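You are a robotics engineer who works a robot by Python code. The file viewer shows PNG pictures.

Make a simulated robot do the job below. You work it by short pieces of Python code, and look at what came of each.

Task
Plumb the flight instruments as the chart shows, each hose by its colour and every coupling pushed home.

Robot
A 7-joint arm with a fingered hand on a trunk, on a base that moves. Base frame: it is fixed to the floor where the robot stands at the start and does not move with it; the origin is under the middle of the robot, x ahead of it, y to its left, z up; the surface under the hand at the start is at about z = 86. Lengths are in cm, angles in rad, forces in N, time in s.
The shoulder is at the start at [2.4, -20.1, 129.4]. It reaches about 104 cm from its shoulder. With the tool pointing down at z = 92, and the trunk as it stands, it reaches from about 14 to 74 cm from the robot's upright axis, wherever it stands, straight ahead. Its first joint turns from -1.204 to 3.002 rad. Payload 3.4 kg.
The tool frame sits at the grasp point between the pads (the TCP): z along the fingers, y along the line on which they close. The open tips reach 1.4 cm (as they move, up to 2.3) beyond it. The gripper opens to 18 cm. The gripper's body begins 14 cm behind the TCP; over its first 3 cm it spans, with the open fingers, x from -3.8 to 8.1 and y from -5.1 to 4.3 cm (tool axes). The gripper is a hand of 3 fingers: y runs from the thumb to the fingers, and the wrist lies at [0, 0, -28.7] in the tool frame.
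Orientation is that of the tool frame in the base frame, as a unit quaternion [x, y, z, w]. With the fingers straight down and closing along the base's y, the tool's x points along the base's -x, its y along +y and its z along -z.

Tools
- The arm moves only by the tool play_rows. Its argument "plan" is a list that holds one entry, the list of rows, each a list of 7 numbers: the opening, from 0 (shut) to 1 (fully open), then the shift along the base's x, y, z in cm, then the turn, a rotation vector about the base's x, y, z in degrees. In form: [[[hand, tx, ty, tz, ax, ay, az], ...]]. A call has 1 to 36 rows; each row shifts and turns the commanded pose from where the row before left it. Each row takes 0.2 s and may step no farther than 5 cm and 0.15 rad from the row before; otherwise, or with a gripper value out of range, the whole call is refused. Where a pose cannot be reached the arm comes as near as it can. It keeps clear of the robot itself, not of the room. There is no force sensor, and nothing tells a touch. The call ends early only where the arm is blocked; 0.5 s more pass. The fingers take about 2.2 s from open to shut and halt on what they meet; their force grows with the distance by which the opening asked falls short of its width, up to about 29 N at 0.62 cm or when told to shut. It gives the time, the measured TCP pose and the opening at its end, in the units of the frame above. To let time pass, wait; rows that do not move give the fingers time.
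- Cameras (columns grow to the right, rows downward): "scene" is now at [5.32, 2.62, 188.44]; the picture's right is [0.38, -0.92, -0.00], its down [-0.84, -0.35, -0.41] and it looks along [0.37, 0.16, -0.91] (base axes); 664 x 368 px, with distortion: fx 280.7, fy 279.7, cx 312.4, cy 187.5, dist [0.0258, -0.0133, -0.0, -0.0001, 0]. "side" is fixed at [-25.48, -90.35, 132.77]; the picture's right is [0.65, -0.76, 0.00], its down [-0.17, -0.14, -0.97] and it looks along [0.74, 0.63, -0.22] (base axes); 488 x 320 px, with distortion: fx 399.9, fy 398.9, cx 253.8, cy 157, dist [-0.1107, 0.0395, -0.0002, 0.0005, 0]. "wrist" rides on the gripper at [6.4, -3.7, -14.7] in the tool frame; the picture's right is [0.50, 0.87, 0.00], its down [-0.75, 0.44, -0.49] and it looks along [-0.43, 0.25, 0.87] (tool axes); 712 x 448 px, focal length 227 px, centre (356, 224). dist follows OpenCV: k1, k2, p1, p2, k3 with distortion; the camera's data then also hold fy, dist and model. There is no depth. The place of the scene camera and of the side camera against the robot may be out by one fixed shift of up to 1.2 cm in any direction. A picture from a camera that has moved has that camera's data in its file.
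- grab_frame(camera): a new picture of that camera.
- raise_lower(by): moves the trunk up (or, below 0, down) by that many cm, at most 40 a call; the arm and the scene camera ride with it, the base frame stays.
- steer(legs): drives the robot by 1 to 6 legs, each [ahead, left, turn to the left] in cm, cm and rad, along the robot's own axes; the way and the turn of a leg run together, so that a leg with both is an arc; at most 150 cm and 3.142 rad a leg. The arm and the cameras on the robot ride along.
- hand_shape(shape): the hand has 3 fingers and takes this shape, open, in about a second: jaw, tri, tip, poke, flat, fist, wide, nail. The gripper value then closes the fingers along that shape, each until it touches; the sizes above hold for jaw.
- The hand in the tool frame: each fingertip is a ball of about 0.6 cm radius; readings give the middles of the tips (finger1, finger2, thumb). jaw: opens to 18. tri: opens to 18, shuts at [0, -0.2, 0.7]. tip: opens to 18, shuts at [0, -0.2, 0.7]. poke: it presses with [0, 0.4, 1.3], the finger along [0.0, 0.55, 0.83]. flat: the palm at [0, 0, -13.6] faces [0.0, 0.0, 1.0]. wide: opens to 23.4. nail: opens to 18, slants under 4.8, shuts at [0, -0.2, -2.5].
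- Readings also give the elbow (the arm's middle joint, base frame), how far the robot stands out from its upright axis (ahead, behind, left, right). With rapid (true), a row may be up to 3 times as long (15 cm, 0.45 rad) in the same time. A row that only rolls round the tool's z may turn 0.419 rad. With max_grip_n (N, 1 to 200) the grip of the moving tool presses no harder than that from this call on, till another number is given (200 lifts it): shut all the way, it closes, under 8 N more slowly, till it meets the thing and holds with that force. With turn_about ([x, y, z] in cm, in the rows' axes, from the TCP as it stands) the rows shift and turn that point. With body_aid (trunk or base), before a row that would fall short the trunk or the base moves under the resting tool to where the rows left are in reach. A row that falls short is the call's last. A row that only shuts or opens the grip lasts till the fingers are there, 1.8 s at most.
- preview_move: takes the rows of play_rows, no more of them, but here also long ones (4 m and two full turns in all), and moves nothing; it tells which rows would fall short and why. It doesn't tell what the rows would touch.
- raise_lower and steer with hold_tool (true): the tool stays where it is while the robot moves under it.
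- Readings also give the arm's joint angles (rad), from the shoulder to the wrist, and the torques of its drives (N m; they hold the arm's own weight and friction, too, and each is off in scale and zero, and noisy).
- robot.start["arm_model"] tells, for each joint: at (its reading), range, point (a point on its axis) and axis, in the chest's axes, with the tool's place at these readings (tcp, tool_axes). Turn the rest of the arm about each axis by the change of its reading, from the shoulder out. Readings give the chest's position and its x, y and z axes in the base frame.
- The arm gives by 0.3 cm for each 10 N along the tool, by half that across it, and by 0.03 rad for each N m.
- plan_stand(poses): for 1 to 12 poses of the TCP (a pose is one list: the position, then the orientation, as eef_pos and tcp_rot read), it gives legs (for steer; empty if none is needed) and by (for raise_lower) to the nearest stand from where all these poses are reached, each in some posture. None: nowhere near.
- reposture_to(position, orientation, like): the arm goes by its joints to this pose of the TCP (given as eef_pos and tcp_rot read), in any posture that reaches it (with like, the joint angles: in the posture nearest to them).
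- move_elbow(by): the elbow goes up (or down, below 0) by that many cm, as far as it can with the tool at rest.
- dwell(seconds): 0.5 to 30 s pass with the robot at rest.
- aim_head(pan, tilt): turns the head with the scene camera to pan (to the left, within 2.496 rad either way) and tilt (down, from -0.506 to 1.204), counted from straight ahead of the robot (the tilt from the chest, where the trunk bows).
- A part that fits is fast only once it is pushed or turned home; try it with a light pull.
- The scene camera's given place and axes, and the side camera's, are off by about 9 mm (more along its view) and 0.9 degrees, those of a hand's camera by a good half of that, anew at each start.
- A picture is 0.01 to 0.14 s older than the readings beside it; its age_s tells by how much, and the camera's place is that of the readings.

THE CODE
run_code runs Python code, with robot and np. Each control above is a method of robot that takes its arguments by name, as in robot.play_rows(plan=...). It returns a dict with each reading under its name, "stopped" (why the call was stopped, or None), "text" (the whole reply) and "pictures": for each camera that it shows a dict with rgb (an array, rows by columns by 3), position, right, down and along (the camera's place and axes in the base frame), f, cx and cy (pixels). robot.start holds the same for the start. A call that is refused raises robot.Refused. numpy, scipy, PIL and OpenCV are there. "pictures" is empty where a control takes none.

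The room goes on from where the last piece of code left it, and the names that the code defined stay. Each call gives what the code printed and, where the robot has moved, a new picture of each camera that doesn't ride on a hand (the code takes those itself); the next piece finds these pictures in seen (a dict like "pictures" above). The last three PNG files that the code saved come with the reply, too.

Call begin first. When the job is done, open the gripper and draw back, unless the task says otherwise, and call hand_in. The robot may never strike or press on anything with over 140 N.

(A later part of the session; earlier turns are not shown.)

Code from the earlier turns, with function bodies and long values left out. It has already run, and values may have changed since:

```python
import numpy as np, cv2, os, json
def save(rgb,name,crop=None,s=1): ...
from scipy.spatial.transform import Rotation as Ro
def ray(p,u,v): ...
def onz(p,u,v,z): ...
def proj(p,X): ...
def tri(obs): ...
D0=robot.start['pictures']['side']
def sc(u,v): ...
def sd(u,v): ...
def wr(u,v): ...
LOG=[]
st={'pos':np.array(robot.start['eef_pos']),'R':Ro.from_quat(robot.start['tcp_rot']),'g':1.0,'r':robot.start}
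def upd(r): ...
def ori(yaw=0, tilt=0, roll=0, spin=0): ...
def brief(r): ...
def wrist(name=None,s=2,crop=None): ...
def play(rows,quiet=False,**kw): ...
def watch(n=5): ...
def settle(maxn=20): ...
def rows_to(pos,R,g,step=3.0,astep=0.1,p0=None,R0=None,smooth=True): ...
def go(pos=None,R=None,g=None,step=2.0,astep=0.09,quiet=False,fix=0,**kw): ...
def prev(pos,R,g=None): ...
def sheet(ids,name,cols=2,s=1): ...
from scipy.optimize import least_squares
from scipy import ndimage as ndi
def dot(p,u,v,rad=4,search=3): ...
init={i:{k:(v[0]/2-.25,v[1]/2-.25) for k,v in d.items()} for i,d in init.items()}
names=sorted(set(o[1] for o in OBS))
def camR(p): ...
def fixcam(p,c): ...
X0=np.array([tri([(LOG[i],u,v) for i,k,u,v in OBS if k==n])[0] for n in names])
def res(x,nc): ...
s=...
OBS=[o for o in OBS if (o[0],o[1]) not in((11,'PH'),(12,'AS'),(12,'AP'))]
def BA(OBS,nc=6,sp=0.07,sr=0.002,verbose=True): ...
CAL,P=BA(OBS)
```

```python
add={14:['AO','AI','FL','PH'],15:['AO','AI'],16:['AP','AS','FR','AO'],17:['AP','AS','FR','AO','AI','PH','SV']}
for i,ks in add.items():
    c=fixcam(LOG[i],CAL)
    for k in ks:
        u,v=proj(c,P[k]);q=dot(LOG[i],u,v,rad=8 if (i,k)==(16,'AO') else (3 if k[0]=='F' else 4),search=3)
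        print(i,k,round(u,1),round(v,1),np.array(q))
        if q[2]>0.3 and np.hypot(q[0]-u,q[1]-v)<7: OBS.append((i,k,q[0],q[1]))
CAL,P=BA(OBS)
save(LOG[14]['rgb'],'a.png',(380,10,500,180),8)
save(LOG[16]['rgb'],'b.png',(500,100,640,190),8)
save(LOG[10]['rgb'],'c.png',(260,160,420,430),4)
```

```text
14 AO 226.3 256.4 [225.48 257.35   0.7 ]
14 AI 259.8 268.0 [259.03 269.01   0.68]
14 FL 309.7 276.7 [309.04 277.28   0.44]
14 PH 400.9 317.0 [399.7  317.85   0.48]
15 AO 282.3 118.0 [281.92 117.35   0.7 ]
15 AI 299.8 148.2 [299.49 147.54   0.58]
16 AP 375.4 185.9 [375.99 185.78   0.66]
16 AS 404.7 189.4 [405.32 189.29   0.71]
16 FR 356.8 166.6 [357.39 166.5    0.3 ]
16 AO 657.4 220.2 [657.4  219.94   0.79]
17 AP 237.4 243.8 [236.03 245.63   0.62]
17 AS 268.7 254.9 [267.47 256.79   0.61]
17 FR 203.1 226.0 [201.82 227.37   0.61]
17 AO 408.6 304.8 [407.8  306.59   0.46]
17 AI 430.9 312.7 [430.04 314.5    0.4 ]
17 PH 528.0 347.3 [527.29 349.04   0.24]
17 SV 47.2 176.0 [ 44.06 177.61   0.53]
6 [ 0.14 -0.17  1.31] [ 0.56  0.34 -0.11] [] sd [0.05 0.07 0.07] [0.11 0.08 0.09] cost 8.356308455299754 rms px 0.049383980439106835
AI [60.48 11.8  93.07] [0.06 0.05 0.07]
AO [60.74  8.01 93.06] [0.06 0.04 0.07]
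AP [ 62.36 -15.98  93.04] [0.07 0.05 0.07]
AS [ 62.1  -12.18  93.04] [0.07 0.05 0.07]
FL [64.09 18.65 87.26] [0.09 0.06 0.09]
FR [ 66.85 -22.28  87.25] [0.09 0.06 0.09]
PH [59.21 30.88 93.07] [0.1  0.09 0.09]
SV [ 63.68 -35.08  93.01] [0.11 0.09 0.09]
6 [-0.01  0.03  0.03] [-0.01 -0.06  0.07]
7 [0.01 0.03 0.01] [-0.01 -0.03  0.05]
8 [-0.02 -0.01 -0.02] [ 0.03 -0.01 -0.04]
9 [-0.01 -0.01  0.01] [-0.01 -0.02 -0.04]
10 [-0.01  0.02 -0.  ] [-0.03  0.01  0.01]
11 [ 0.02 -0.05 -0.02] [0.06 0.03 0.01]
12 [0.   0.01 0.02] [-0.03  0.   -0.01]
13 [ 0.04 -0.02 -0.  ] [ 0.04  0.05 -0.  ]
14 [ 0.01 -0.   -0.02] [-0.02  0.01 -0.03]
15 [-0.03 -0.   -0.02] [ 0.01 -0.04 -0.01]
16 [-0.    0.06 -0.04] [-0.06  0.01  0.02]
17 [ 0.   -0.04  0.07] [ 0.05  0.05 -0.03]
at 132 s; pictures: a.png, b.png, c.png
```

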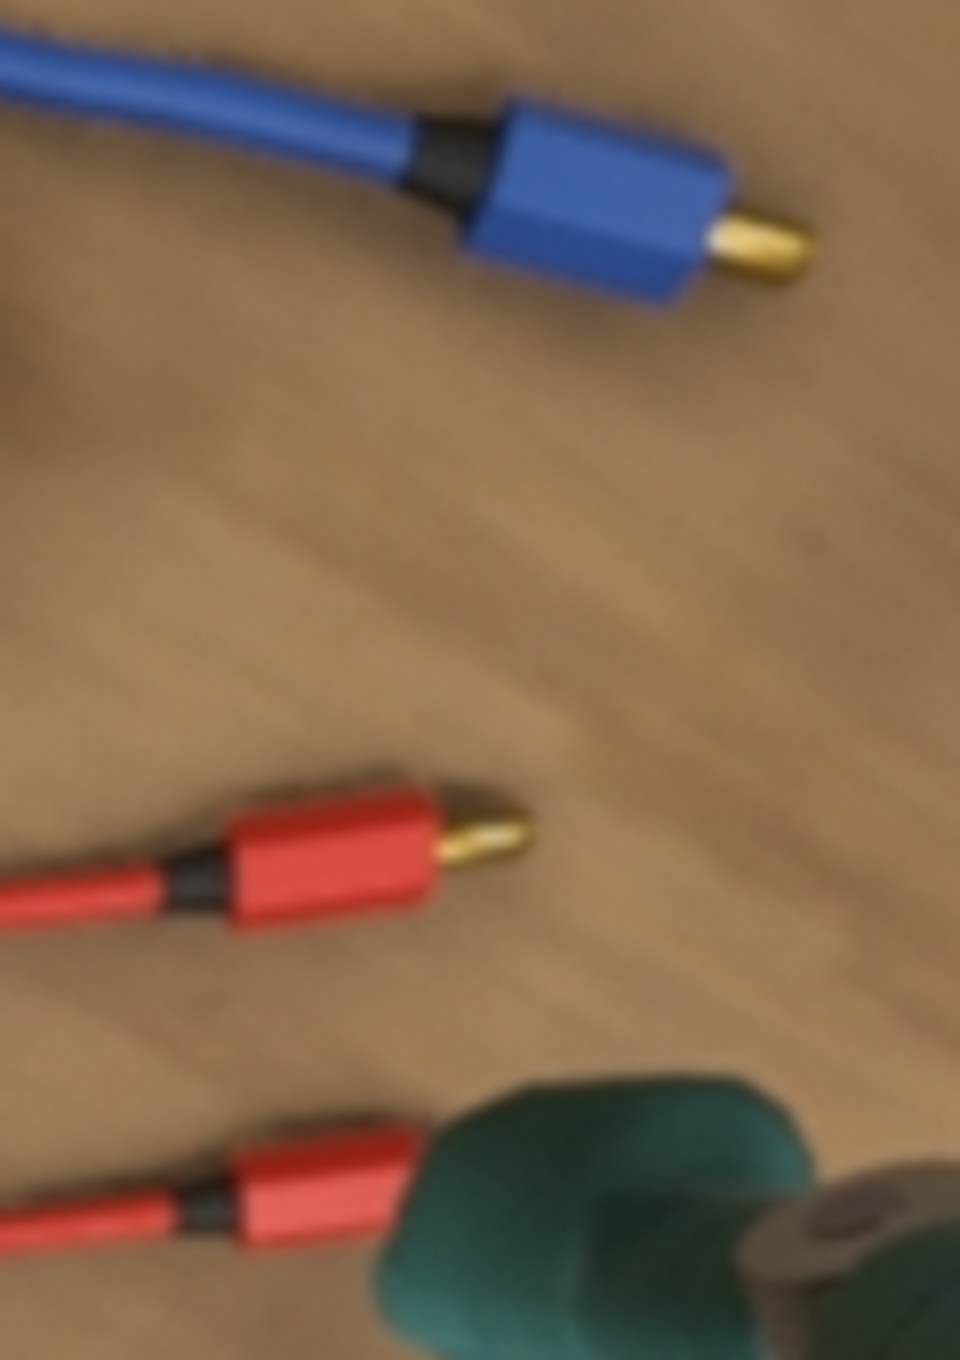

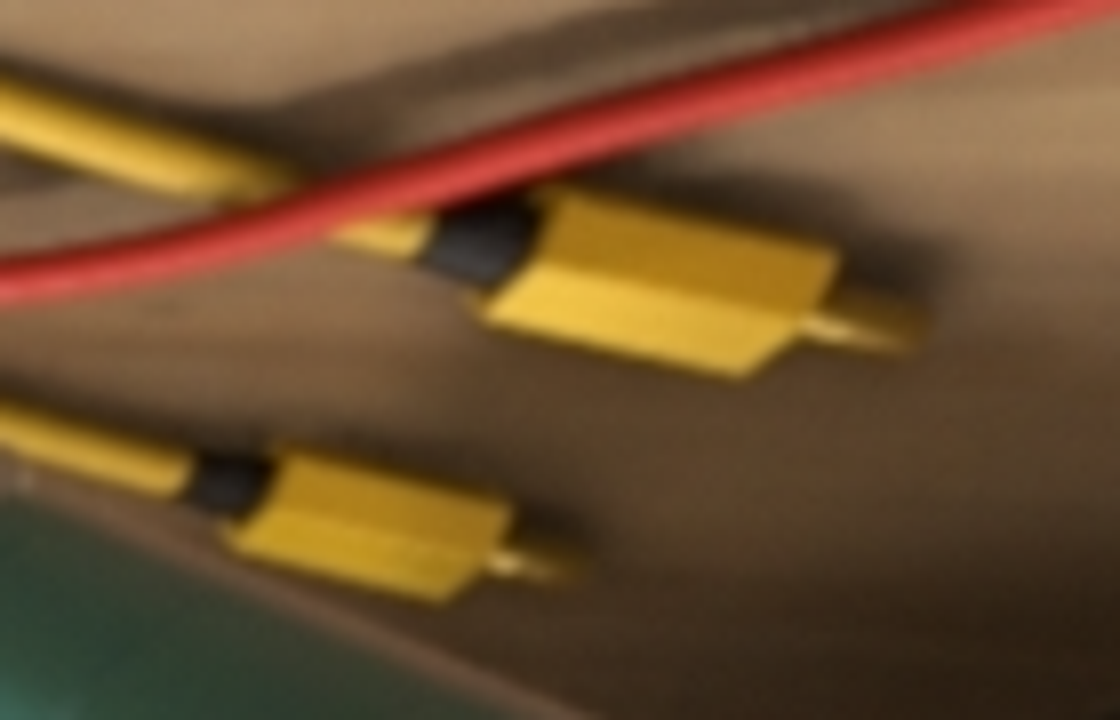

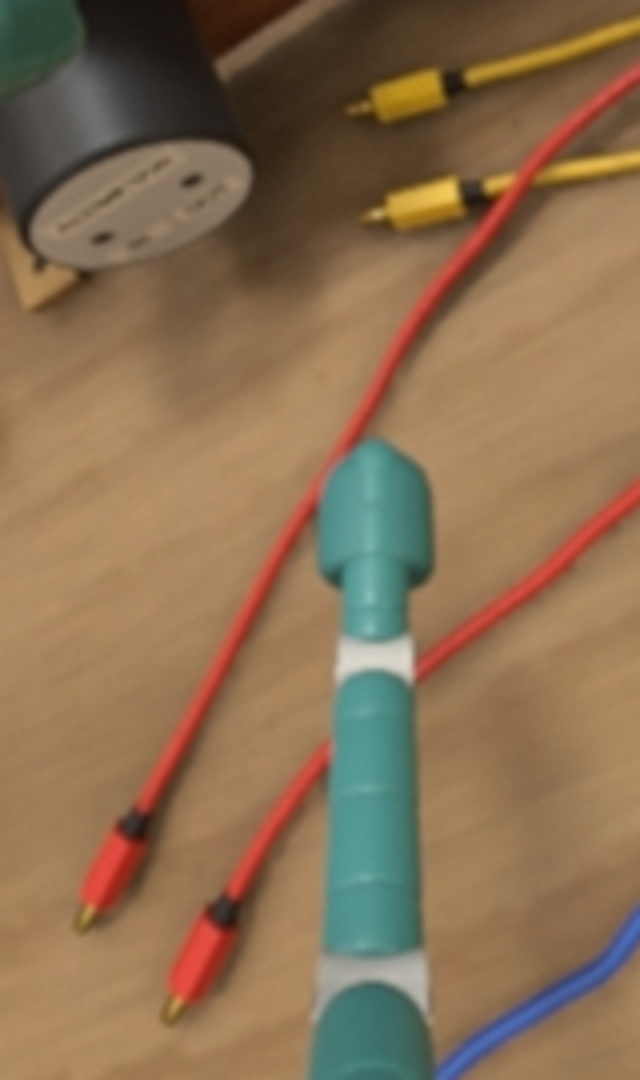

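```python
def C(i): return fixcam(LOG[i],CAL)
def px(i,u,v,crop,s): return (C(i),crop[0]+(u+.5)/s-.5,crop[1]+(v+.5)/s-.5)
a=lambda u,v:px(14,u,v,(380,10),8); b=lambda u,v:px(16,u,v,(500,100),8); c=lambda u,v:px(10,u,v,(260,160),4)
e=lambda u,v:px(6,u,v,(0,0),2)
print('yelB tip',tri([b(918,335),c(364,217),e(652,226)]))
print('yelB hose end',tri([b(425,238),c(484,190),e(560,155)]))
print('yelA tip',tri([b(585,572),c(346,111),e(622,252)]))
print('yelA hose end',tri([b(188,477),c(466,78),e(545,196)]))
print('redB tip',tri([a(532,828),c(168,1022)]))
print('redB hose end',tri([a(165,885),c(229,900)]))
print('redA hose end',tri([a(175,1213),c(140,812)]))
for zt in(86,86.3):
  print('bottom',onz(*b(565,192),zt),onz(*b(840,252),zt))
for zz in(87.2,87.4,87.6,87.8):
  print(zz,[onz(*b(u,v),zz) for u,v in[(525,262),(808,315),(742,380),(485,322)]])
  print('  blue',[onz(*a(u,v),zz) for u,v in[(515,100),(735,165),(700,250),(480,195),(665,305),(465,248)]])
save(LOG[6]['rgb'],'a.png',(260,60,340,140),12)
save(LOG[7]['rgb'],'b.png',(430,185,520,235),12)
save(LOG[15]['rgb'],'c.png',(560,140,690,210),10)
```

```text
yelB tip (array([59.42,  4.77, 86.59]), [0.08, 0.08, 0.06])
yelB hose end (array([58.17,  0.07, 86.76]), [0.05, 0.02, 0.04])
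yelA tip (array([63.72,  3.73, 86.62]), [0.09, 0.08, 0.08])
yelA hose end (array([62.56, -0.98, 86.61]), [0.05, 0.05, 0.07])
redB tip (array([36.18, 21.98, 86.4 ]), [0.01, 0.01])
redB hose end (array([39.25, 17.98, 86.95]), [0.0, 0.0])
redA hose end (array([42.75, 20.68, 86.86]), [0.0, 0.0])
bottom [58.12  1.24 86.  ] [58.8  3.9 86. ]
bottom [57.86  1.14 86.3 ] [58.53  3.76 86.3 ]
87.2 [array([58.01,  0.89, 87.2 ]), array([58.55,  3.51, 87.2 ]), array([59.52,  3.43, 87.2 ]), array([58.89,  0.88, 87.2 ])]
  blue [array([30.76, 16.66, 87.2 ]), array([29.94, 19.19, 87.2 ]), array([30.7 , 19.38, 87.2 ]), array([31.6 , 16.86, 87.2 ]), array([31.29, 19.39, 87.2 ]), array([32.05, 17.03, 87.2 ])]
87.4 [array([57.82,  0.82, 87.4 ]), array([58.36,  3.42, 87.4 ]), array([59.32,  3.34, 87.4 ]), array([58.69,  0.82, 87.4 ])]
  blue [array([30.83, 16.63, 87.4 ]), array([30.01, 19.14, 87.4 ]), array([30.77, 19.33, 87.4 ]), array([31.66, 16.83, 87.4 ]), array([31.35, 19.34, 87.4 ]), array([32.11, 16.99, 87.4 ])]
87.6 [array([57.63,  0.75, 87.6 ]), array([58.16,  3.33, 87.6 ]), array([59.12,  3.25, 87.6 ]), array([58.5 ,  0.75, 87.6 ])]
  blue [array([30.89, 16.6 , 87.6 ]), array([30.09, 19.09, 87.6 ]), array([30.84, 19.28, 87.6 ]), array([31.72, 16.8 , 87.6 ]), array([31.42, 19.29, 87.6 ]), array([32.17, 16.96, 87.6 ])]
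87.8 [array([57.44,  0.69, 87.8 ]), array([57.97,  3.24, 87.8 ]), array([58.91,  3.15, 87.8 ]), array([58.3 ,  0.68, 87.8 ])]
  blue [array([30.96, 16.57, 87.8 ]), array([30.16, 19.04, 87.8 ]), array([30.91, 19.23, 87.8 ]), array([31.78, 16.77, 87.8 ]), array([31.48, 19.24, 87.8 ]), array([32.23, 16.93, 87.8 ])]
at 132 s; pictures: a.png, b.png, c.png
```

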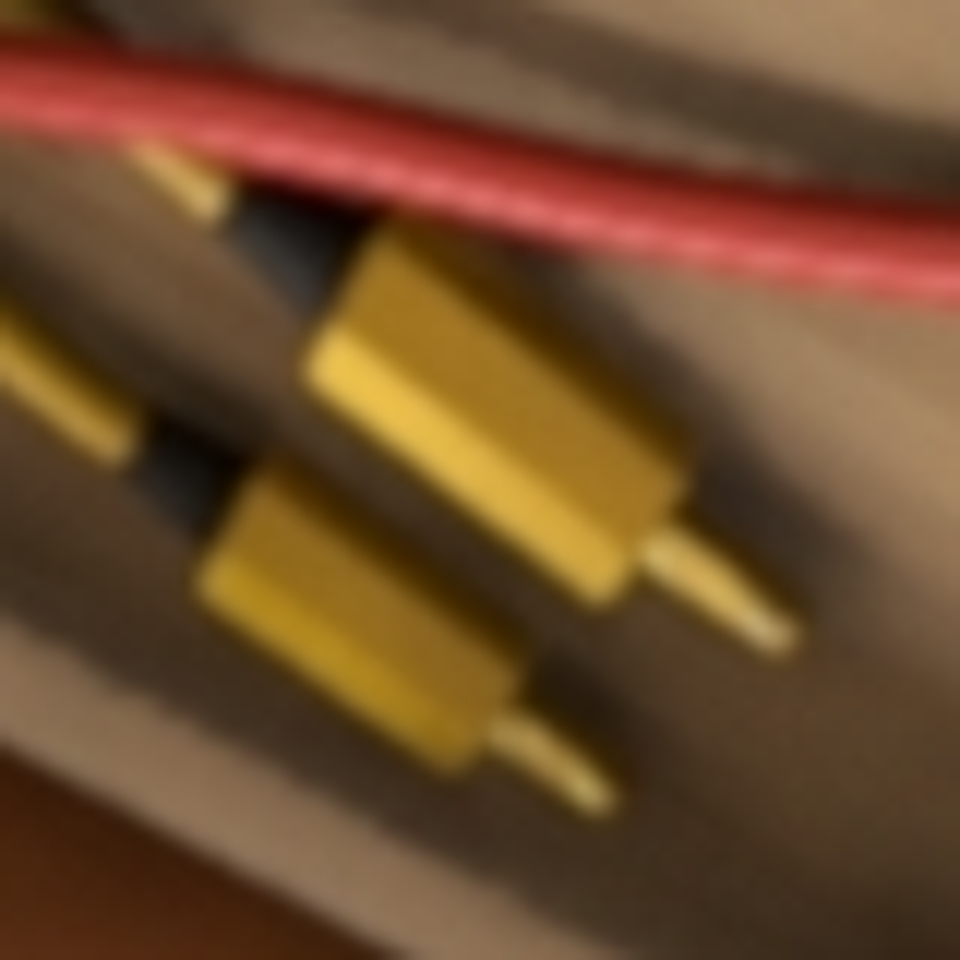

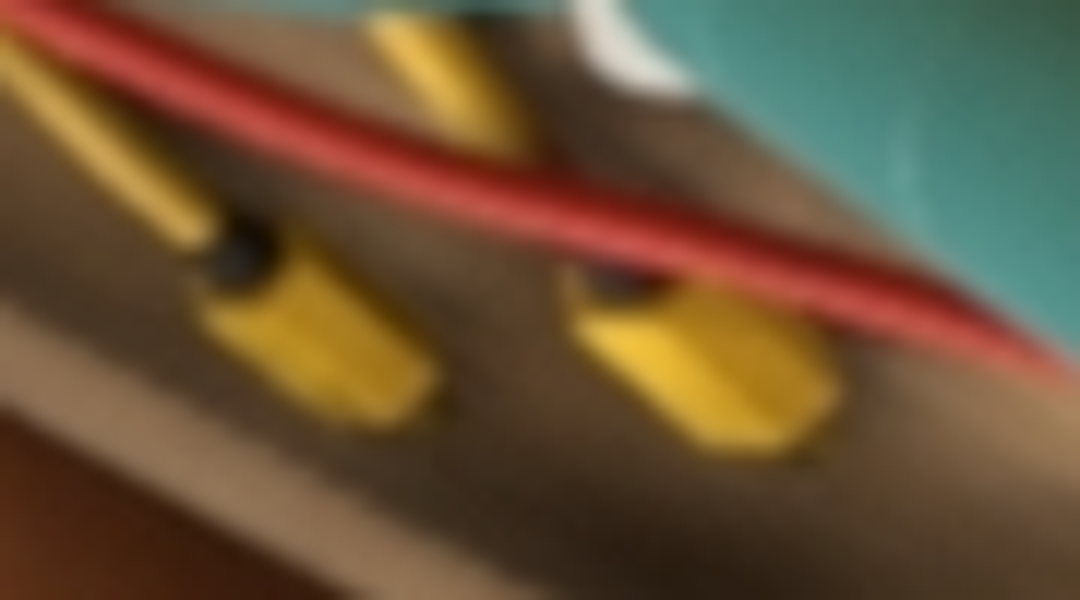

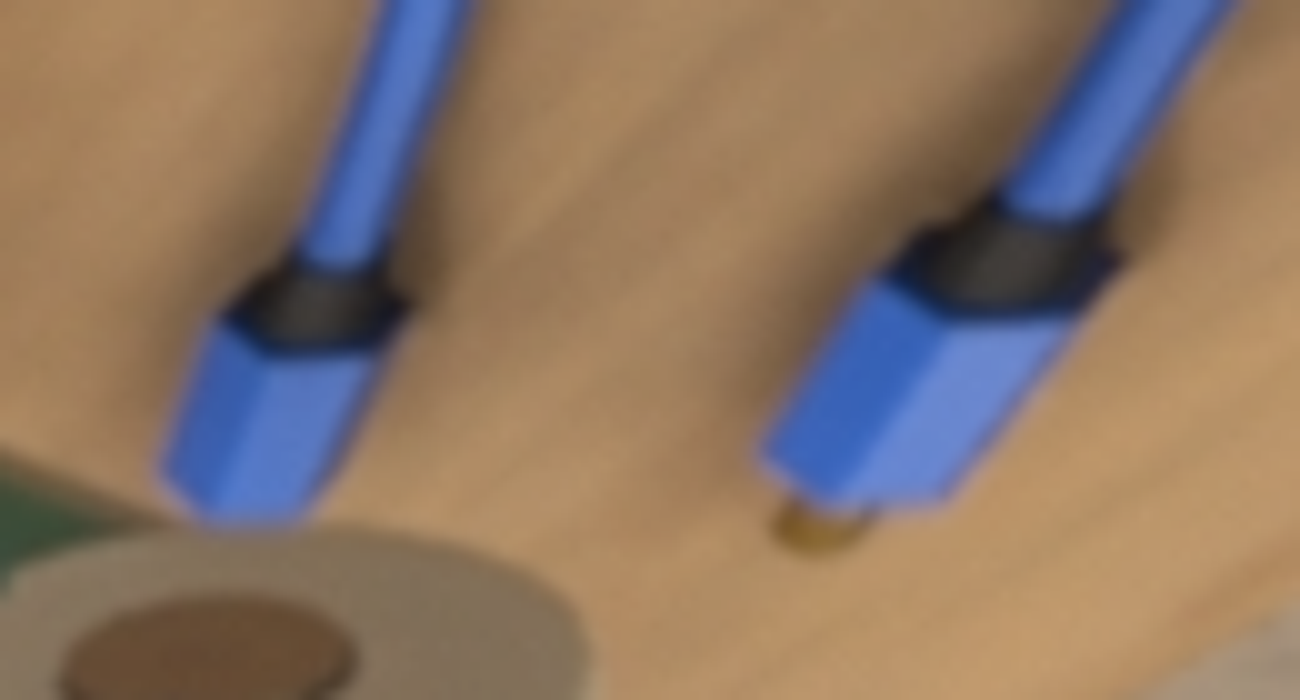

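```python
go([42,-14,122],ori(0,0,0,0),g=0.1)
p1=[25,-50,126];p2=[-3,-71,126]
r=robot.preview_move(plan=[rows_to(p1,ori(-45),0.1,8,0.25,smooth=False)+rows_to(p2,ori(-90),0.1,8,0.25,p0=np.array(p1),R0=ori(-45),smooth=False)]);print(r['text'])
r=robot.aim_head(pan=-1.2,tilt=0.9)
```

```text
t 138.1 pos [ 41.95 -13.94 122.19] err [-0.05  0.06  0.19] [-0.23  0.11  0.  ] w 1.57 q [ 2.05  0.84 -1.56  1.81  1.96 -1.84 -0.55] settle 2
would fall short: row 6, 7, 8, 9, 10, 11 (row 6: joint 1, 6 at its end (1 is at the shoulder); short by 6.8 cm and 0.14 rad; another posture of the arm reaches the last pose; with body_aid the robot looks for a place from which the rows are in reach)
fingertips at the last pose, as now bent (base frame): [[-2.3, -69.8, 125.1], [-2.3, -72.4, 125.1], [-4.5, -71.1, 125.1]]
at 140 s; pictures: scene, side
```

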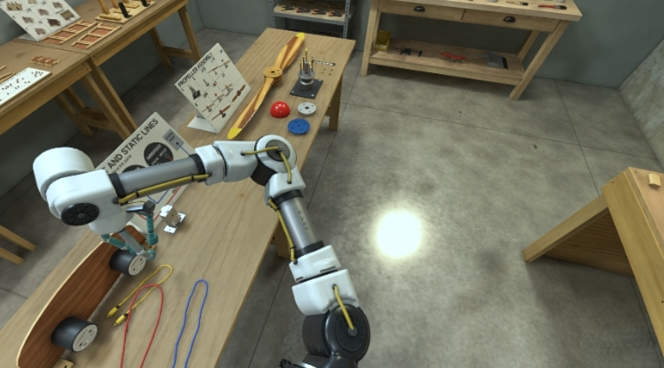

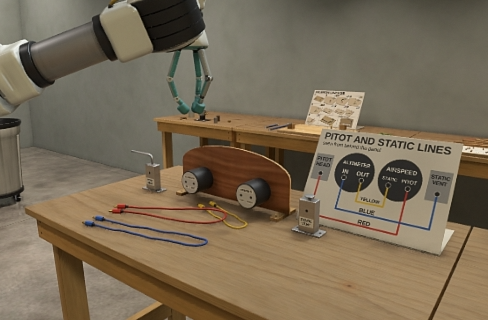

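```python
AM=robot.start['arm_model'];Q0=np.array(AM['at']);QR=np.array(AM['range']);PT=np.array(AM['point']);AX=np.array(AM['axis']);AX/=np.linalg.norm(AX,axis=1)[:,None]
def chest():
    r=st['r'];Rm=np.array(r['chest axes']).T;U,_,Vt=np.linalg.svd(Rm);return np.array(r['chest position']),U@Vt
def fk(q,ch=None,full=False):
    cp,cR=ch or chest()
    R=np.eye(3);t=np.zeros(3);pts=[]
    for i in range(7):
        pts.append(R@PT[i]+t)
        Ri=Ro.from_rotvec(AX[i]*(q[i]-Q0[i])).as_matrix();ti=PT[i]-Ri@PT[i]
        t=R@ti+t;R=R@Ri
    pos=cR@(R@np.array(AM['tcp'])+t)+cp;Rt=cR@R@np.array(AM['tool_axes']).T
    if full: return pos,Ro.from_matrix(Rt),np.array([cR@p+cp for p in pts])
    return pos,Ro.from_matrix(Rt)
print(fk(st['r']['joint angles'])[0],st['pos'],np.degrees((fk(st['r']['joint angles'])[1]*st['R'].inv()).as_rotvec()))
def ik(pos,R,q0=None,ch=None,w=0.02):
    q0=np.array(st['r']['joint angles']) if q0 is None else q0;ch=ch or chest()
    def f(q):
        p,Rr=fk(q,ch);return np.r_[p-pos,30*(Rr*R.inv()).as_rotvec(),w*(q-q0)]
    s=least_squares(f,np.clip(q0,QR[:,0]+.051,QR[:,1]-.051),bounds=(QR[:,0]+.05,QR[:,1]-.05))
    return s.x,np.linalg.norm(s.fun[:6])
for z in(116,120):
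  pa=[28,-45,122];pb=[0,-69,z]
  r=robot.preview_move(plan=[rows_to(pa,ori(-30,15),0.1,8,0.25,smooth=False)+rows_to(pb,ori(-90,15),0.1,8,0.25,p0=np.array(pa),R0=ori(-30,15),smooth=False)]);print(r['text'])
  print(ik(pb,ori(-90,15)),proj(D0,pb))
```

```text
[ 41.47 -13.88 122.29] [ 41.95 -13.94 122.19] [-0.03 -0.23 -0.07]
every row is in reach
fingertips at the last pose, as now bent (base frame): [[0.7, -68.0, 114.8], [0.7, -70.5, 115.5], [-1.5, -69.3, 115.1]]
(array([ 1.74,  2.14, -1.23,  1.91,  1.37, -1.96, -0.35]), np.float64(1.6551086889540198e-05)) [255.46 255.14]
every row is in reach
fingertips at the last pose, as now bent (base frame): [[0.7, -68.0, 118.8], [0.7, -70.5, 119.5], [-1.5, -69.3, 119.1]]
(array([ 1.56,  2.13, -1.05,  1.86,  1.46, -1.96, -0.35]), np.float64(2.017783257966694e-05)) [255.5  214.04]
at 140 s; pictures: scene, side
```

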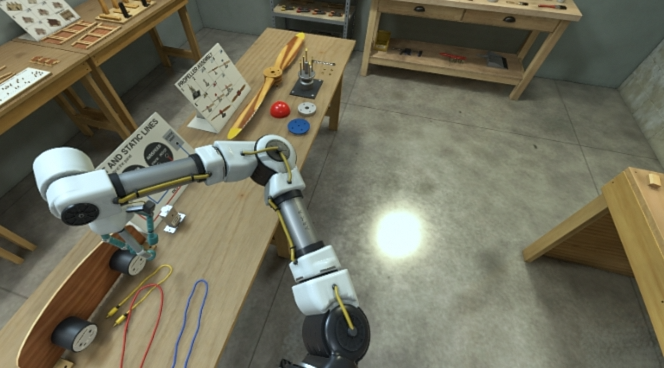

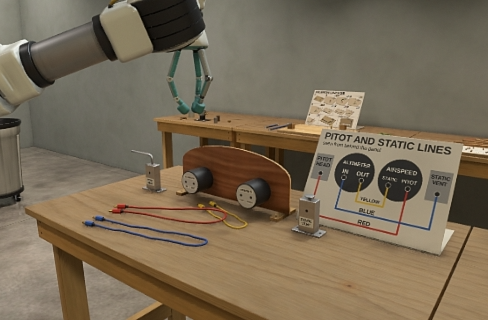

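```python
go([28,-45,122],ori(-30,15),g=0.1)
go([0,-69,120],ori(-110,19),g=0.1)
FP=[]
def sidepic():
    p=robot.grab_frame(camera='side')['pictures']['side'];p['tcp']=st['pos'].copy();p['R']=st['R'];p['tips']=np.array(st['r']['fingertips']);return p
if not st['bad']:
  for sp in(0,30,60,90):
    go([0,-69,120],ori(-110,19,0,sp),g=0.1,astep=0.14);FP.append(sidepic())
  print(st['r']['fingertips'])
  save(np.hstack([p['rgb'][30:260,150:350] for p in FP]),'a.png',None,2.4)
```

```text
t 147.6 pos [ 28.04 -45.1  121.84] err [ 0.04 -0.1  -0.16] [0.21 0.08 0.21] w 1.57 q [ 2.13  1.6  -1.47  2.11  1.66 -1.99 -0.57] settle 1
t 159.7 pos [ -0.11 -68.96 120.1 ] err [-0.11  0.04  0.1 ] [-0.07  0.17 -0.26] w 1.57 q [ 1.15  2.25 -0.97  1.92  1.57 -1.74  0.07] settle 5
t 162.0 pos [  0.   -68.8  120.15] err [0.   0.2  0.15] [-0.23  0.13  0.34] w 1.57 q [ 1.15  2.24 -0.97  1.92  1.57 -1.74  0.07] settle 1
t 164.8 pos [ -0.08 -69.26 119.85] err [-0.08 -0.26 -0.15] [-0.19 -0.27 -0.24] w 1.57 q [ 1.14  2.25 -0.98  1.92  1.57 -1.72 -0.45] settle 1
t 167.7 pos [  0.13 -68.74 119.99] err [ 0.13  0.26 -0.01] [ 0.06  0.27 -0.06] w 1.57 q [ 1.15  2.24 -0.97  1.92  1.57 -1.74 -0.97] settle 1
t 170.5 pos [ -0.09 -69.25 119.9 ] err [-0.09 -0.25 -0.1 ] [ 0.07 -0.04  0.28] w 1.57 q [ 1.14  2.25 -0.98  1.92  1.57 -1.72 -1.51] settle 1
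[[1.35, 0.67, 0.76], [-1.33, 0.62, 0.84], [-0.04, -1.43, 0.77]]
at 171 s; pictures: scene, side, a.png
```

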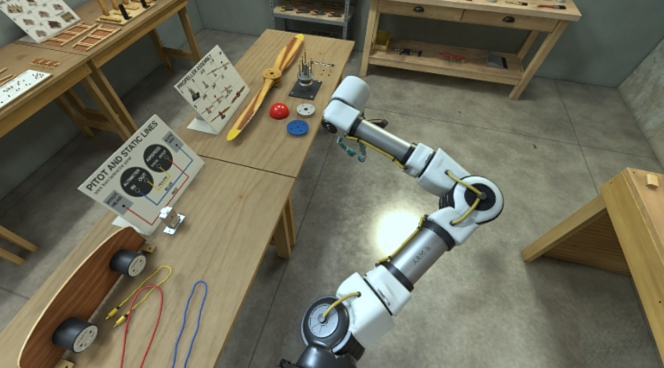

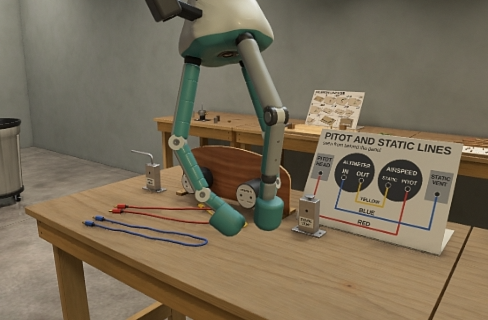

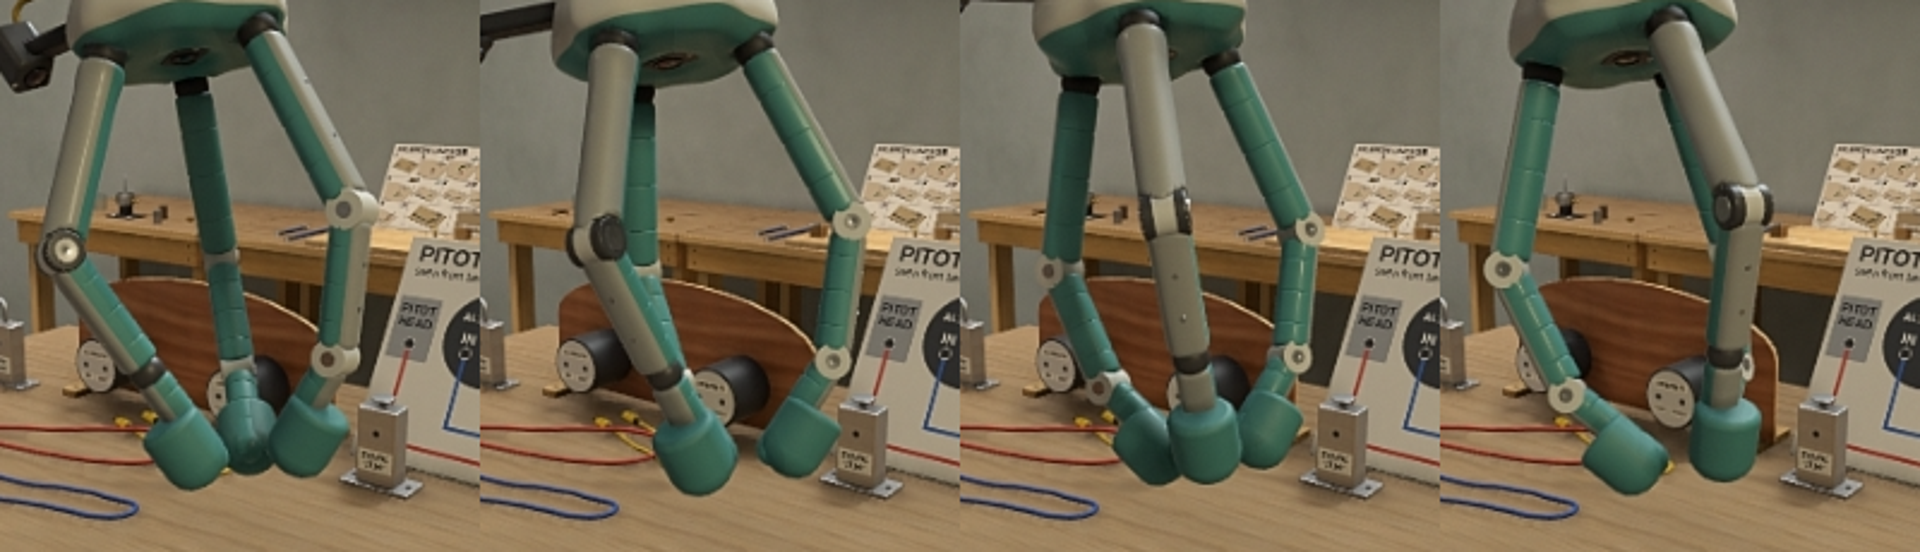

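```python
def toolview(p,name=None,org=None):
    # resample the picture on the plane through the tool axis facing the camera; 40 px/cm
    z=p['R'].apply([0,0,1]);v=p['tcp']-p['position'];h=np.cross(z,v);h/=np.linalg.norm(h)
    a=np.arange(-8,8,1/40);b=np.arange(-9,4,1/40)
    A,B=np.meshgrid(a,b);X=p['tcp']+A[...,None]*h+B[...,None]*z
    uv=proj(p,X.reshape(-1,3)).astype(np.float32)
    im=cv2.remap(p['rgb'],uv[0].reshape(A.shape),uv[1].reshape(A.shape),cv2.INTER_CUBIC).copy()
    for k in range(-8,8):
        for m in range(-9,4): cv2.circle(im,((k+8)*40,(m+9)*40),1,(255,255,255),-1)
    ht=p['R'].inv().apply(h)
    for t in p['tips']: cv2.circle(im,(int((t@ht+8)*40),int((t[2]+9)*40)),24,(255,0,0),1)
    print('h in tool',ht,'view in tool',p['R'].inv().apply(v/np.linalg.norm(v)))
    return im
ims=[]
go([0,-69,120],ori(-140,21,0,0),g=0.1,astep=0.14)
go([0,-69,120],ori(-140,21,0,0),g=0.1,astep=0.14);FP.append(sidepic());ims.append(toolview(FP[-1]));print(FP[-1]['tips'])
for sh,g in(('tip',0.1),('nail',0.25),('nail',0.1)):
    if st['r']['shape']!=sh: upd(robot.hand_shape(shape=sh))
    play([[g,0,0,0,0,0,0]]*2);settle();FP.append(sidepic());ims.append(toolview(FP[-1]));print(sh,g,st['r']['grip_width'],FP[-1]['tips'])
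save(np.vstack([np.hstack(ims[:2]),np.hstack(ims[2:])]),'a.png')
```

```text
t 176.7 pos [  0.05 -68.9  120.09] err [0.05 0.1  0.09] [ 0.1  -0.11  0.08] w 1.57 q [ 0.79  2.25 -0.85  1.79  1.72 -1.7   0.56] settle 1
t 180.0 pos [  0.08 -68.84 120.  ] err [0.08 0.16 0.  ] [ 0.1  -0.11  0.08] w 1.57 q [ 0.79  2.25 -0.86  1.79  1.72 -1.7   0.56] settle 3
h in tool [ 0.  1. -0.] view in tool [ 1. -0.  0.]
[[ 1.35  0.67  0.76]
 [-1.33  0.62  0.84]
 [-0.04 -1.43  0.77]]
t 184.0 pos [0.08, -68.84, 120.0] w 1.8 stop None q [0.785, 2.25, -0.857, 1.794, 1.723, -1.698, 0.564]
h in tool [ 0.  1. -0.] view in tool [ 1. -0.  0.]
tip 0.1 1.8 [[ 1.35  0.85  0.65]
 [-1.29  0.89  0.74]
 [ 0.03 -1.56  0.69]]
t 188.9 pos [0.08, -68.84, 120.0] w 4.52 stop None q [0.785, 2.25, -0.857, 1.794, 1.723, -1.698, 0.564]
h in tool [ 0.  1. -0.] view in tool [ 1. -0.  0.]
nail 0.25 4.52 [[ 2.36  1.41 -2.54]
 [-2.52  1.46 -2.49]
 [ 0.04 -2.84 -2.49]]
t 191.2 pos [0.08, -68.84, 120.0] w 1.87 stop None q [0.785, 2.25, -0.857, 1.794, 1.723, -1.698, 0.564]
h in tool [ 0.  1. -0.] view in tool [ 1. -0.  0.]
nail 0.1 1.84 [[ 1.34  0.68 -2.56]
 [-1.37  0.73 -2.52]
 [ 0.04 -1.48 -2.48]]
at 192 s; pictures: scene, side, a.png
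```

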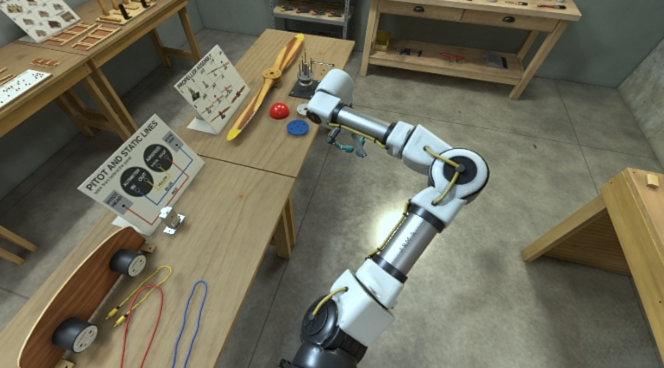

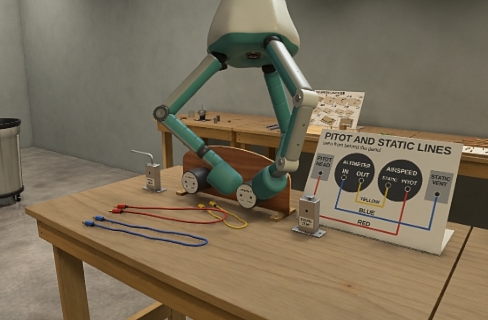

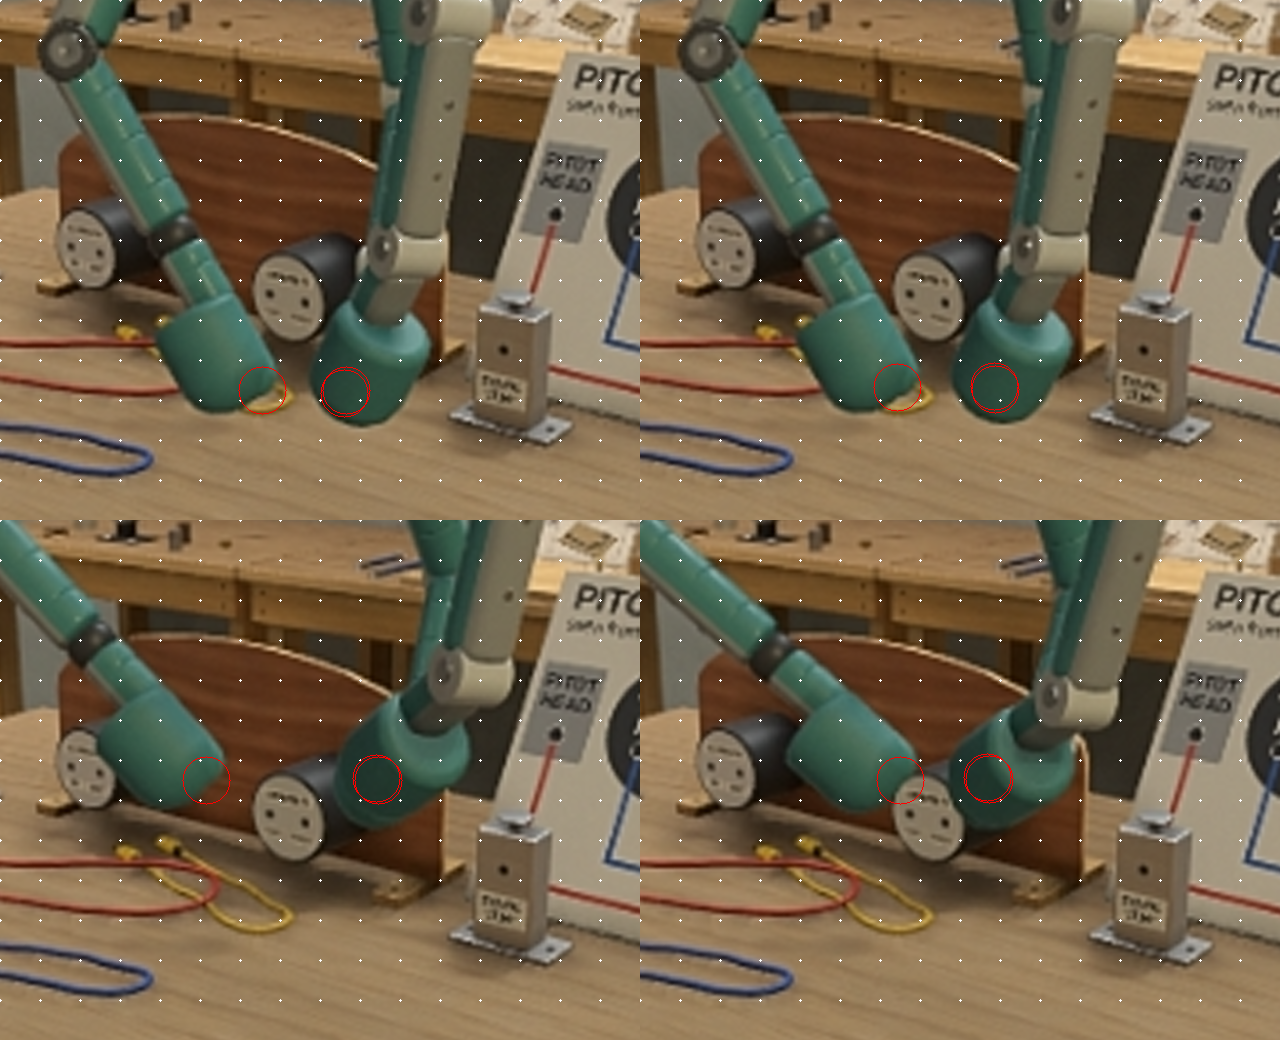

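```python
upd(robot.hand_shape(shape='jaw'));play([[0.15,0,0,0,0,0,0]]*2)
go([0,-69,120],ori(-100,15),g=0.15,astep=0.12)
go([28,-45,120],ori(-30,15),g=0.15)
robot.aim_head(pan=0.0,tilt=1.0)
go([44,-28,104],ori(0,35,0,0),g=0.15)
for sp in(90,-30,-150):
    R=ori(0,45,0,sp);print(sp,[R.apply(v) for v in([.866,.5,0],[-.866,.5,0],[0,-1,0],[6.4,-3.7,-14.7])],ik([44,-28,90],R))
```

```text
t 196.2 pos [0.09, -68.84, 120.0] w 2.66 stop None q [0.785, 2.25, -0.857, 1.794, 1.723, -1.698, 0.564]
t 200.5 pos [ -0.19 -69.09 119.92] err [-0.19 -0.09 -0.08] [-0.15  0.29 -0.35] w 2.66 q [ 1.    2.33 -0.95  1.87  1.72 -1.57 -0.16] settle 2
t 209.2 pos [ 27.96 -45.06 120.05] err [-0.04 -0.06  0.05] [ 0.37  0.15 -0.  ] w 2.66 q [ 0.85  1.75 -0.39  2.14  1.71 -1.74 -0.58] settle 2
t 218.9 pos [ 44.11 -27.99 103.93] err [ 0.11  0.01 -0.07] [ 0.25 -0.17 -0.04] w 2.66 q [ 0.65  1.4  -0.7   2.34  0.94 -1.23 -0.63] settle 3
90 [array([-0.35, -0.87, -0.35]), array([-0.35,  0.87, -0.35]), array([ 0.71, -0.  ,  0.71]), array([-7.78, -6.4 , 13.01])] (array([ 0.45,  1.4 , -1.07,  2.19,  0.21, -0.8 , -1.81]), np.float64(2.0913608417791494e-05))
-30 [array([-0.35,  0.87, -0.35]), array([0.71, 0.  , 0.71]), array([-0.35, -0.87, -0.35]), array([-15.62,  -0.  ,   5.17])] (array([-0.07,  1.12, -0.37,  2.21,  0.33, -0.96, -0.11]), np.float64(4.5875189818647193e-05))
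-150 [array([ 0.71, -0.  ,  0.71]), array([-0.35, -0.87, -0.35]), array([-0.35,  0.87, -0.35]), array([-7.78,  6.4 , 13.01])] (array([ 0.02,  0.21,  0.17,  2.2 ,  0.27, -1.44,  1.03]), np.float64(3.511090673532928e-05))
at 219 s; pictures: scene, side
```

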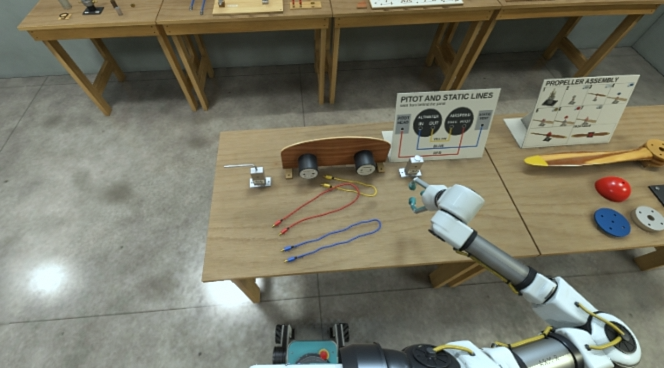

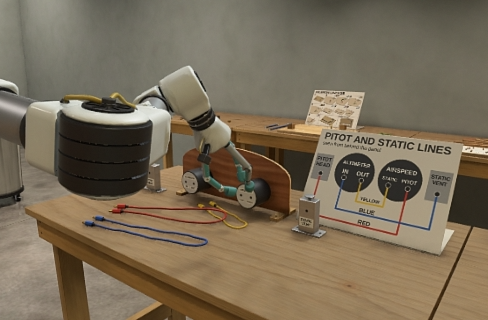

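```python
print(st['r']['elbow'])
r=upd(robot.move_elbow(by=12));settle();print(st['r']['elbow'],st['r']['joint angles'])
R=ori(0,45,0,90)
go([46,-26,96],R,g=0.15)
go([46,-26,89.2],R,g=0.15)
def tipsW(): return st['pos']+st['R'].apply(np.array(st['r']['fingertips']))
print(tipsW(),st['r']['elbow'])
t0=np.array(st['r']['fingertips']);
for i in range(14):
    play([[0.15,0,0,-0.1,0,0,0]],quiet=True);settle()
    d=np.array(st['r']['fingertips'])-t0
    print(i,st['pos'],tipsW()[:,2],d.ravel(),np.array(st['r']['joint torques']))
    if np.abs(d).max()>0.2 or tipsW()[:,2].min()<86.55: break
```

```text
[-2.74, -48.22, 123.44]
[-2.56, -48.68, 129.75] [1.407, 1.463, -1.611, 2.318, 0.883, -1.065, -0.529]
t 233.6 pos [ 46.   -26.07  96.09] err [ 0.   -0.07  0.09] [0.19 0.18 0.17] w 2.66 q [ 1.22  1.4  -1.79  2.22  0.28 -0.83 -1.73] settle 4
t 236.8 pos [ 46.   -25.83  89.21] err [0.   0.17 0.01] [-0.2  -0.3   0.27] w 2.66 q [ 1.13  1.32 -1.87  2.09  0.06 -0.75 -1.55] settle 2
[[ 45.72 -27.48  88.08]
 [ 45.86 -24.14  87.99]
 [ 47.81 -25.83  90.13]] [1.23, -47.41, 125.06]
0 [ 46.08 -25.85  89.04] [87.91 87.82 89.96] [0. 0. 0. 0. 0. 0. 0. 0. 0.] [10.81  5.21  9.23  3.42 -0.81 -0.09 -0.03]
1 [ 45.98 -25.95  88.92] [87.79 87.7  89.84] [0. 0. 0. 0. 0. 0. 0. 0. 0.] [10.46  5.74  8.59  3.28 -0.76 -0.13  0.05]
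2 [ 46.05 -25.91  89.02] [87.89 87.8  89.94] [0. 0. 0. 0. 0. 0. 0. 0. 0.] [11.1   5.39  8.79  3.2  -0.73 -0.1  -0.03]
3 [ 46.09 -25.68  88.86] [87.73 87.64 89.78] [0. 0. 0. 0. 0. 0. 0. 0. 0.] [10.84  4.75  8.76  3.43 -0.71 -0.09 -0.03]
4 [ 46.05 -25.76  88.7 ] [87.57 87.48 89.62] [0. 0. 0. 0. 0. 0. 0. 0. 0.] [10.67  5.87  8.53  3.1  -0.79 -0.11 -0.13]
5 [ 46.08 -25.86  88.61] [87.48 87.39 89.53] [0. 0. 0. 0. 0. 0. 0. 0. 0.] [11.05  5.57  9.39  3.24 -0.79 -0.13  0.02]
6 [ 45.9  -25.85  88.43] [87.3  87.21 89.35] [0. 0. 0. 0. 0. 0. 0. 0. 0.] [10.92  6.4   9.03  3.46 -0.79 -0.13 -0.04]
7 [ 45.89 -25.82  88.45] [87.32 87.23 89.37] [0. 0. 0. 0. 0. 0. 0. 0. 0.] [11.35  5.32  8.75  3.42 -0.81 -0.13  0.06]
8 [ 46.02 -25.74  88.29] [87.16 87.07 89.21] [0. 0. 0. 0. 0. 0. 0. 0. 0.] [10.61  5.28  8.45  3.38 -0.72 -0.07 -0.02]
9 [ 46.06 -25.78  87.98] [86.85 86.76 88.9 ] [0. 0. 0. 0. 0. 0. 0. 0. 0.] [11.    5.52  9.36  3.74 -0.74 -0.13 -0.05]
10 [ 46.06 -25.98  88.09] [86.96 86.87 89.01] [0. 0. 0. 0. 0. 0. 0. 0. 0.] [10.83  5.42  8.84  3.13 -0.74 -0.18 -0.02]
11 [ 45.86 -25.96  88.06] [86.79 86.86 88.98] [ 0.07 -0.02  0.21  0.03  0.09 -0.12  0.    0.    0.  ] [ 9.45  5.37  7.99  2.71 -0.4  -0.03 -0.02]
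at 275 s; pictures: scene, side
```

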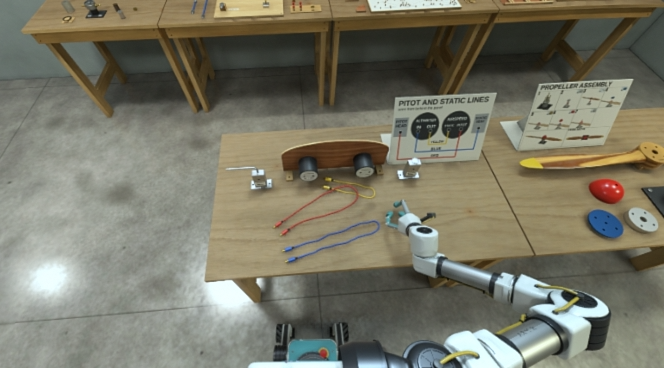

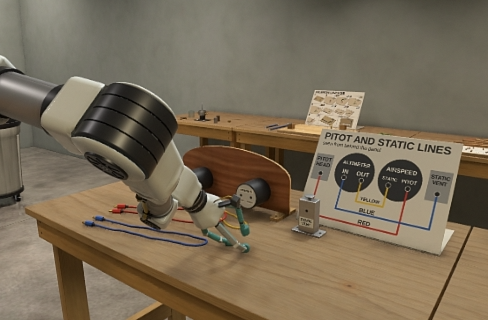

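```python
def tipnom(g):
    r=(18*g+1.2)/2
    return np.array([[.866*r,.5*r,.72],[-.866*r,.5*r,.72],[0,-r,.72]])
def touch(xy,R,g=0.15,z0=87.5,n=14,dz=0.08):
    off=R.apply(tipnom(g))[:,2].min()
    go([xy[0],xy[1],z0-off+3],R,g=g,quiet=True)
    go([xy[0],xy[1],z0-off],R,g=g)
    t0=np.array(st['r']['fingertips']);T=[];zc=z0
    for i in range(n):
        play([[g,0,0,-dz,0,0,0]],quiet=True);settle();zc-=dz
        d=np.array(st['r']['fingertips'])-t0
        print(i,round(zc,2),round(st['pos'][2]+off,2),d.ravel(),np.array(st['r']['joint torques']))
        T.append(np.abs(d).max()>0)
        if sum(T)>=3: break
    go(st['pos']+[0,0,4],R,quiet=True)
go(st['pos']+[0,0,4],R)
touch([46,-26],ori(0,0,0,90),z0=87.2)
```

```text
t 277.5 pos [ 45.98 -25.89  91.92] err [ 0.12  0.07 -0.14] [-0.12  0.25 -0.14] w 2.72 q [ 1.19  1.36 -1.84  2.17  0.18 -0.8  -1.64] settle 2
t 290.5 pos [ 46.   -25.96  87.86] err [ 0.    0.04 -0.06] [0.   0.16 0.  ] w 2.72 q [ 1.46  0.98 -1.78  1.7   1.46 -1.28 -2.4 ] settle 5
0 87.12 87.23 [0. 0. 0. 0. 0. 0. 0. 0. 0.] [19.19  0.76 10.85  0.53 -0.74 -0.1   0.03]
1 87.04 87.08 [0. 0. 0. 0. 0. 0. 0. 0. 0.] [19.33  0.8  11.01  0.49 -0.78 -0.02 -0.1 ]
2 86.96 86.97 [0. 0. 0. 0. 0. 0. 0. 0. 0.] [18.94 -0.12 10.11 -0.21 -0.84 -0.04 -0.04]
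3 86.88 86.92 [0. 0. 0. 0. 0. 0. 0. 0. 0.] [19.64 -0.16 10.55  0.05 -0.82 -0.07 -0.07]
4 86.8 86.73 [0. 0. 0. 0. 0. 0. 0. 0. 0.] [19.13  0.73 11.02  0.21 -0.82 -0.17  0.03]
5 86.72 86.73 [0. 0. 0. 0. 0. 0. 0. 0. 0.] [19.44  0.05 10.4   0.56 -0.76 -0.15  0.06]
6 86.64 86.86 [0. 0. 0. 0. 0. 0. 0. 0. 0.] [18.41 -0.6   9.93  0.52 -0.56  0.1  -0.02]
7 86.56 86.85 [0. 0. 0. 0. 0. 0. 0. 0. 0.] [17.5  -0.77  9.73  0.48 -0.56  0.16 -0.14]
not settled
8 86.48 86.73 [ 0.11  0.01 -0.14  0.09 -0.07 -0.01 -0.01 -0.02 -0.03] [15.99  0.28  8.39  0.44 -0.25  0.19  0.01]
not settled
9 86.4 86.61 [-0.02  0.02 -0.09  0.11  0.01 -0.09 -0.01 -0.02 -0.03] [15.65 -0.52  7.84  0.83 -0.25  0.2  -0.02]
not settled
10 86.32 86.65 [ 0.05 -0.07 -0.16  0.12  0.03 -0.07 -0.02 -0.07  0.02] [15.23  0.11  7.82  0.15 -0.5   0.15 -0.06]
at 397 s; pictures: scene, side
```

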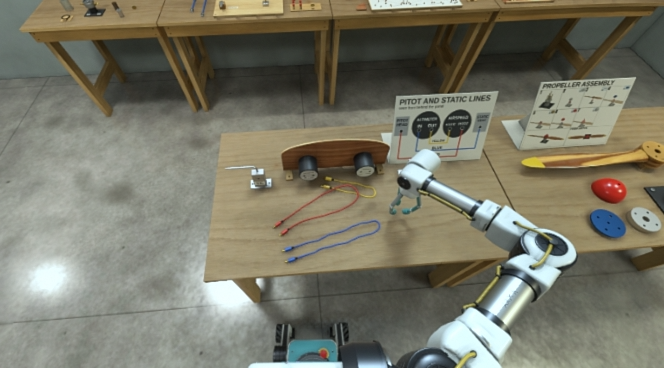

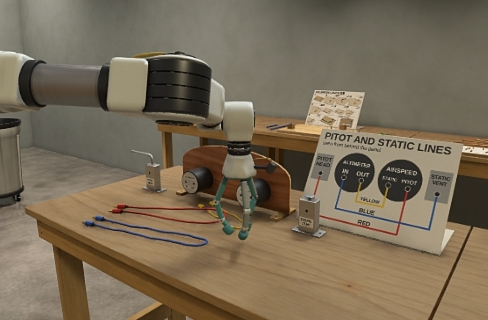

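```python
import time;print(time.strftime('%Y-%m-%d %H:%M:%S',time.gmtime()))
def settle(maxn=6):
    last=None
    for i in range(maxn):
        r=upd(robot.dwell(seconds=0.5 if i<3 else 1.0))
        cur=np.array(r['eef_pos']+r['chest position'])
        if last is not None and np.abs(cur-last).max()<0.005: return i
        last=cur
    return maxn
R=ori(0,65,0,90)
print(ik([50,-24,88],R))
go([50,-24,95],ori(0,45,0,90))
prev([50,-24,92],R)
touch([50,-24],R,z0=87.6,dz=0.1,n=11)
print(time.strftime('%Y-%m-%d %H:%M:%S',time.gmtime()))
```

```text
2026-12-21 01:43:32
(array([ 0.91,  1.2 , -1.78,  1.85, -0.64, -0.78, -1.  ]), np.float64(0.00012052269774066694))
t 401.7 pos [ 50.25 -24.08  95.  ] err [ 0.25 -0.08  0.  ] [-0.36 -0.26 -0.41] w 2.68 q [ 1.31  1.28 -1.84  2.14  0.32 -0.87 -1.71] settle 1
every row is in reach
fingertips at the last pose, as now bent (base frame): [[50.1, -25.7, 90.8], [50.1, -22.3, 90.8], [51.5, -24.0, 93.5]]
t 411.0 pos [ 49.85 -23.88  88.81] err [-0.15  0.12  0.02] [-0.01  0.   -0.29] w 2.68 q [ 0.92  1.22 -1.78  1.89 -0.62 -0.79 -1.04] settle 6
0 87.5 87.56 [0. 0. 0. 0. 0. 0. 0. 0. 0.] [10.85  7.41  8.06  3.23 -0.45 -0.5  -0.03]
1 87.4 87.52 [0. 0. 0. 0. 0. 0. 0. 0. 0.] [11.01  8.34  8.88  3.62 -0.5  -0.44 -0.03]
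2 87.3 87.45 [0. 0. 0. 0. 0. 0. 0. 0. 0.] [11.47  7.88  8.86  3.45 -0.38 -0.48 -0.07]
3 87.2 87.23 [0. 0. 0. 0. 0. 0. 0. 0. 0.] [11.13  7.93  8.76  3.07 -0.38 -0.47 -0.02]
4 87.1 87.09 [0. 0. 0. 0. 0. 0. 0. 0. 0.] [11.84  7.5   8.33  3.29 -0.5  -0.49 -0.01]
5 87.0 87.11 [0. 0. 0. 0. 0. 0. 0. 0. 0.] [10.81  7.78  8.47  3.54 -0.47 -0.5  -0.08]
6 86.9 86.96 [0. 0. 0. 0. 0. 0. 0. 0. 0.] [11.26  7.98  8.5   4.08 -0.4  -0.57 -0.09]
7 86.8 86.86 [0. 0. 0. 0. 0. 0. 0. 0. 0.] [11.29  8.48  8.53  3.22 -0.45 -0.56 -0.07]
8 86.7 86.79 [-0.02  0.05  0.04 -0.09 -0.02  0.    0.    0.    0.  ] [ 9.31  7.89  6.69  3.07 -0.08 -0.15 -0.02]
9 86.6 86.82 [-0.04  0.07  0.07 -0.1  -0.05 -0.01  0.    0.    0.  ] [ 9.16  7.52  5.66  3.12  0.26  0.35 -0.1 ]
10 86.5 86.75 [-0.04  0.07  0.14  0.05 -0.04  0.04  0.    0.    0.  ] [8.36 8.18 4.93 2.39 0.37 0.48 0.03]
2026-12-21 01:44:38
at 456 s; pictures: scene, side
```

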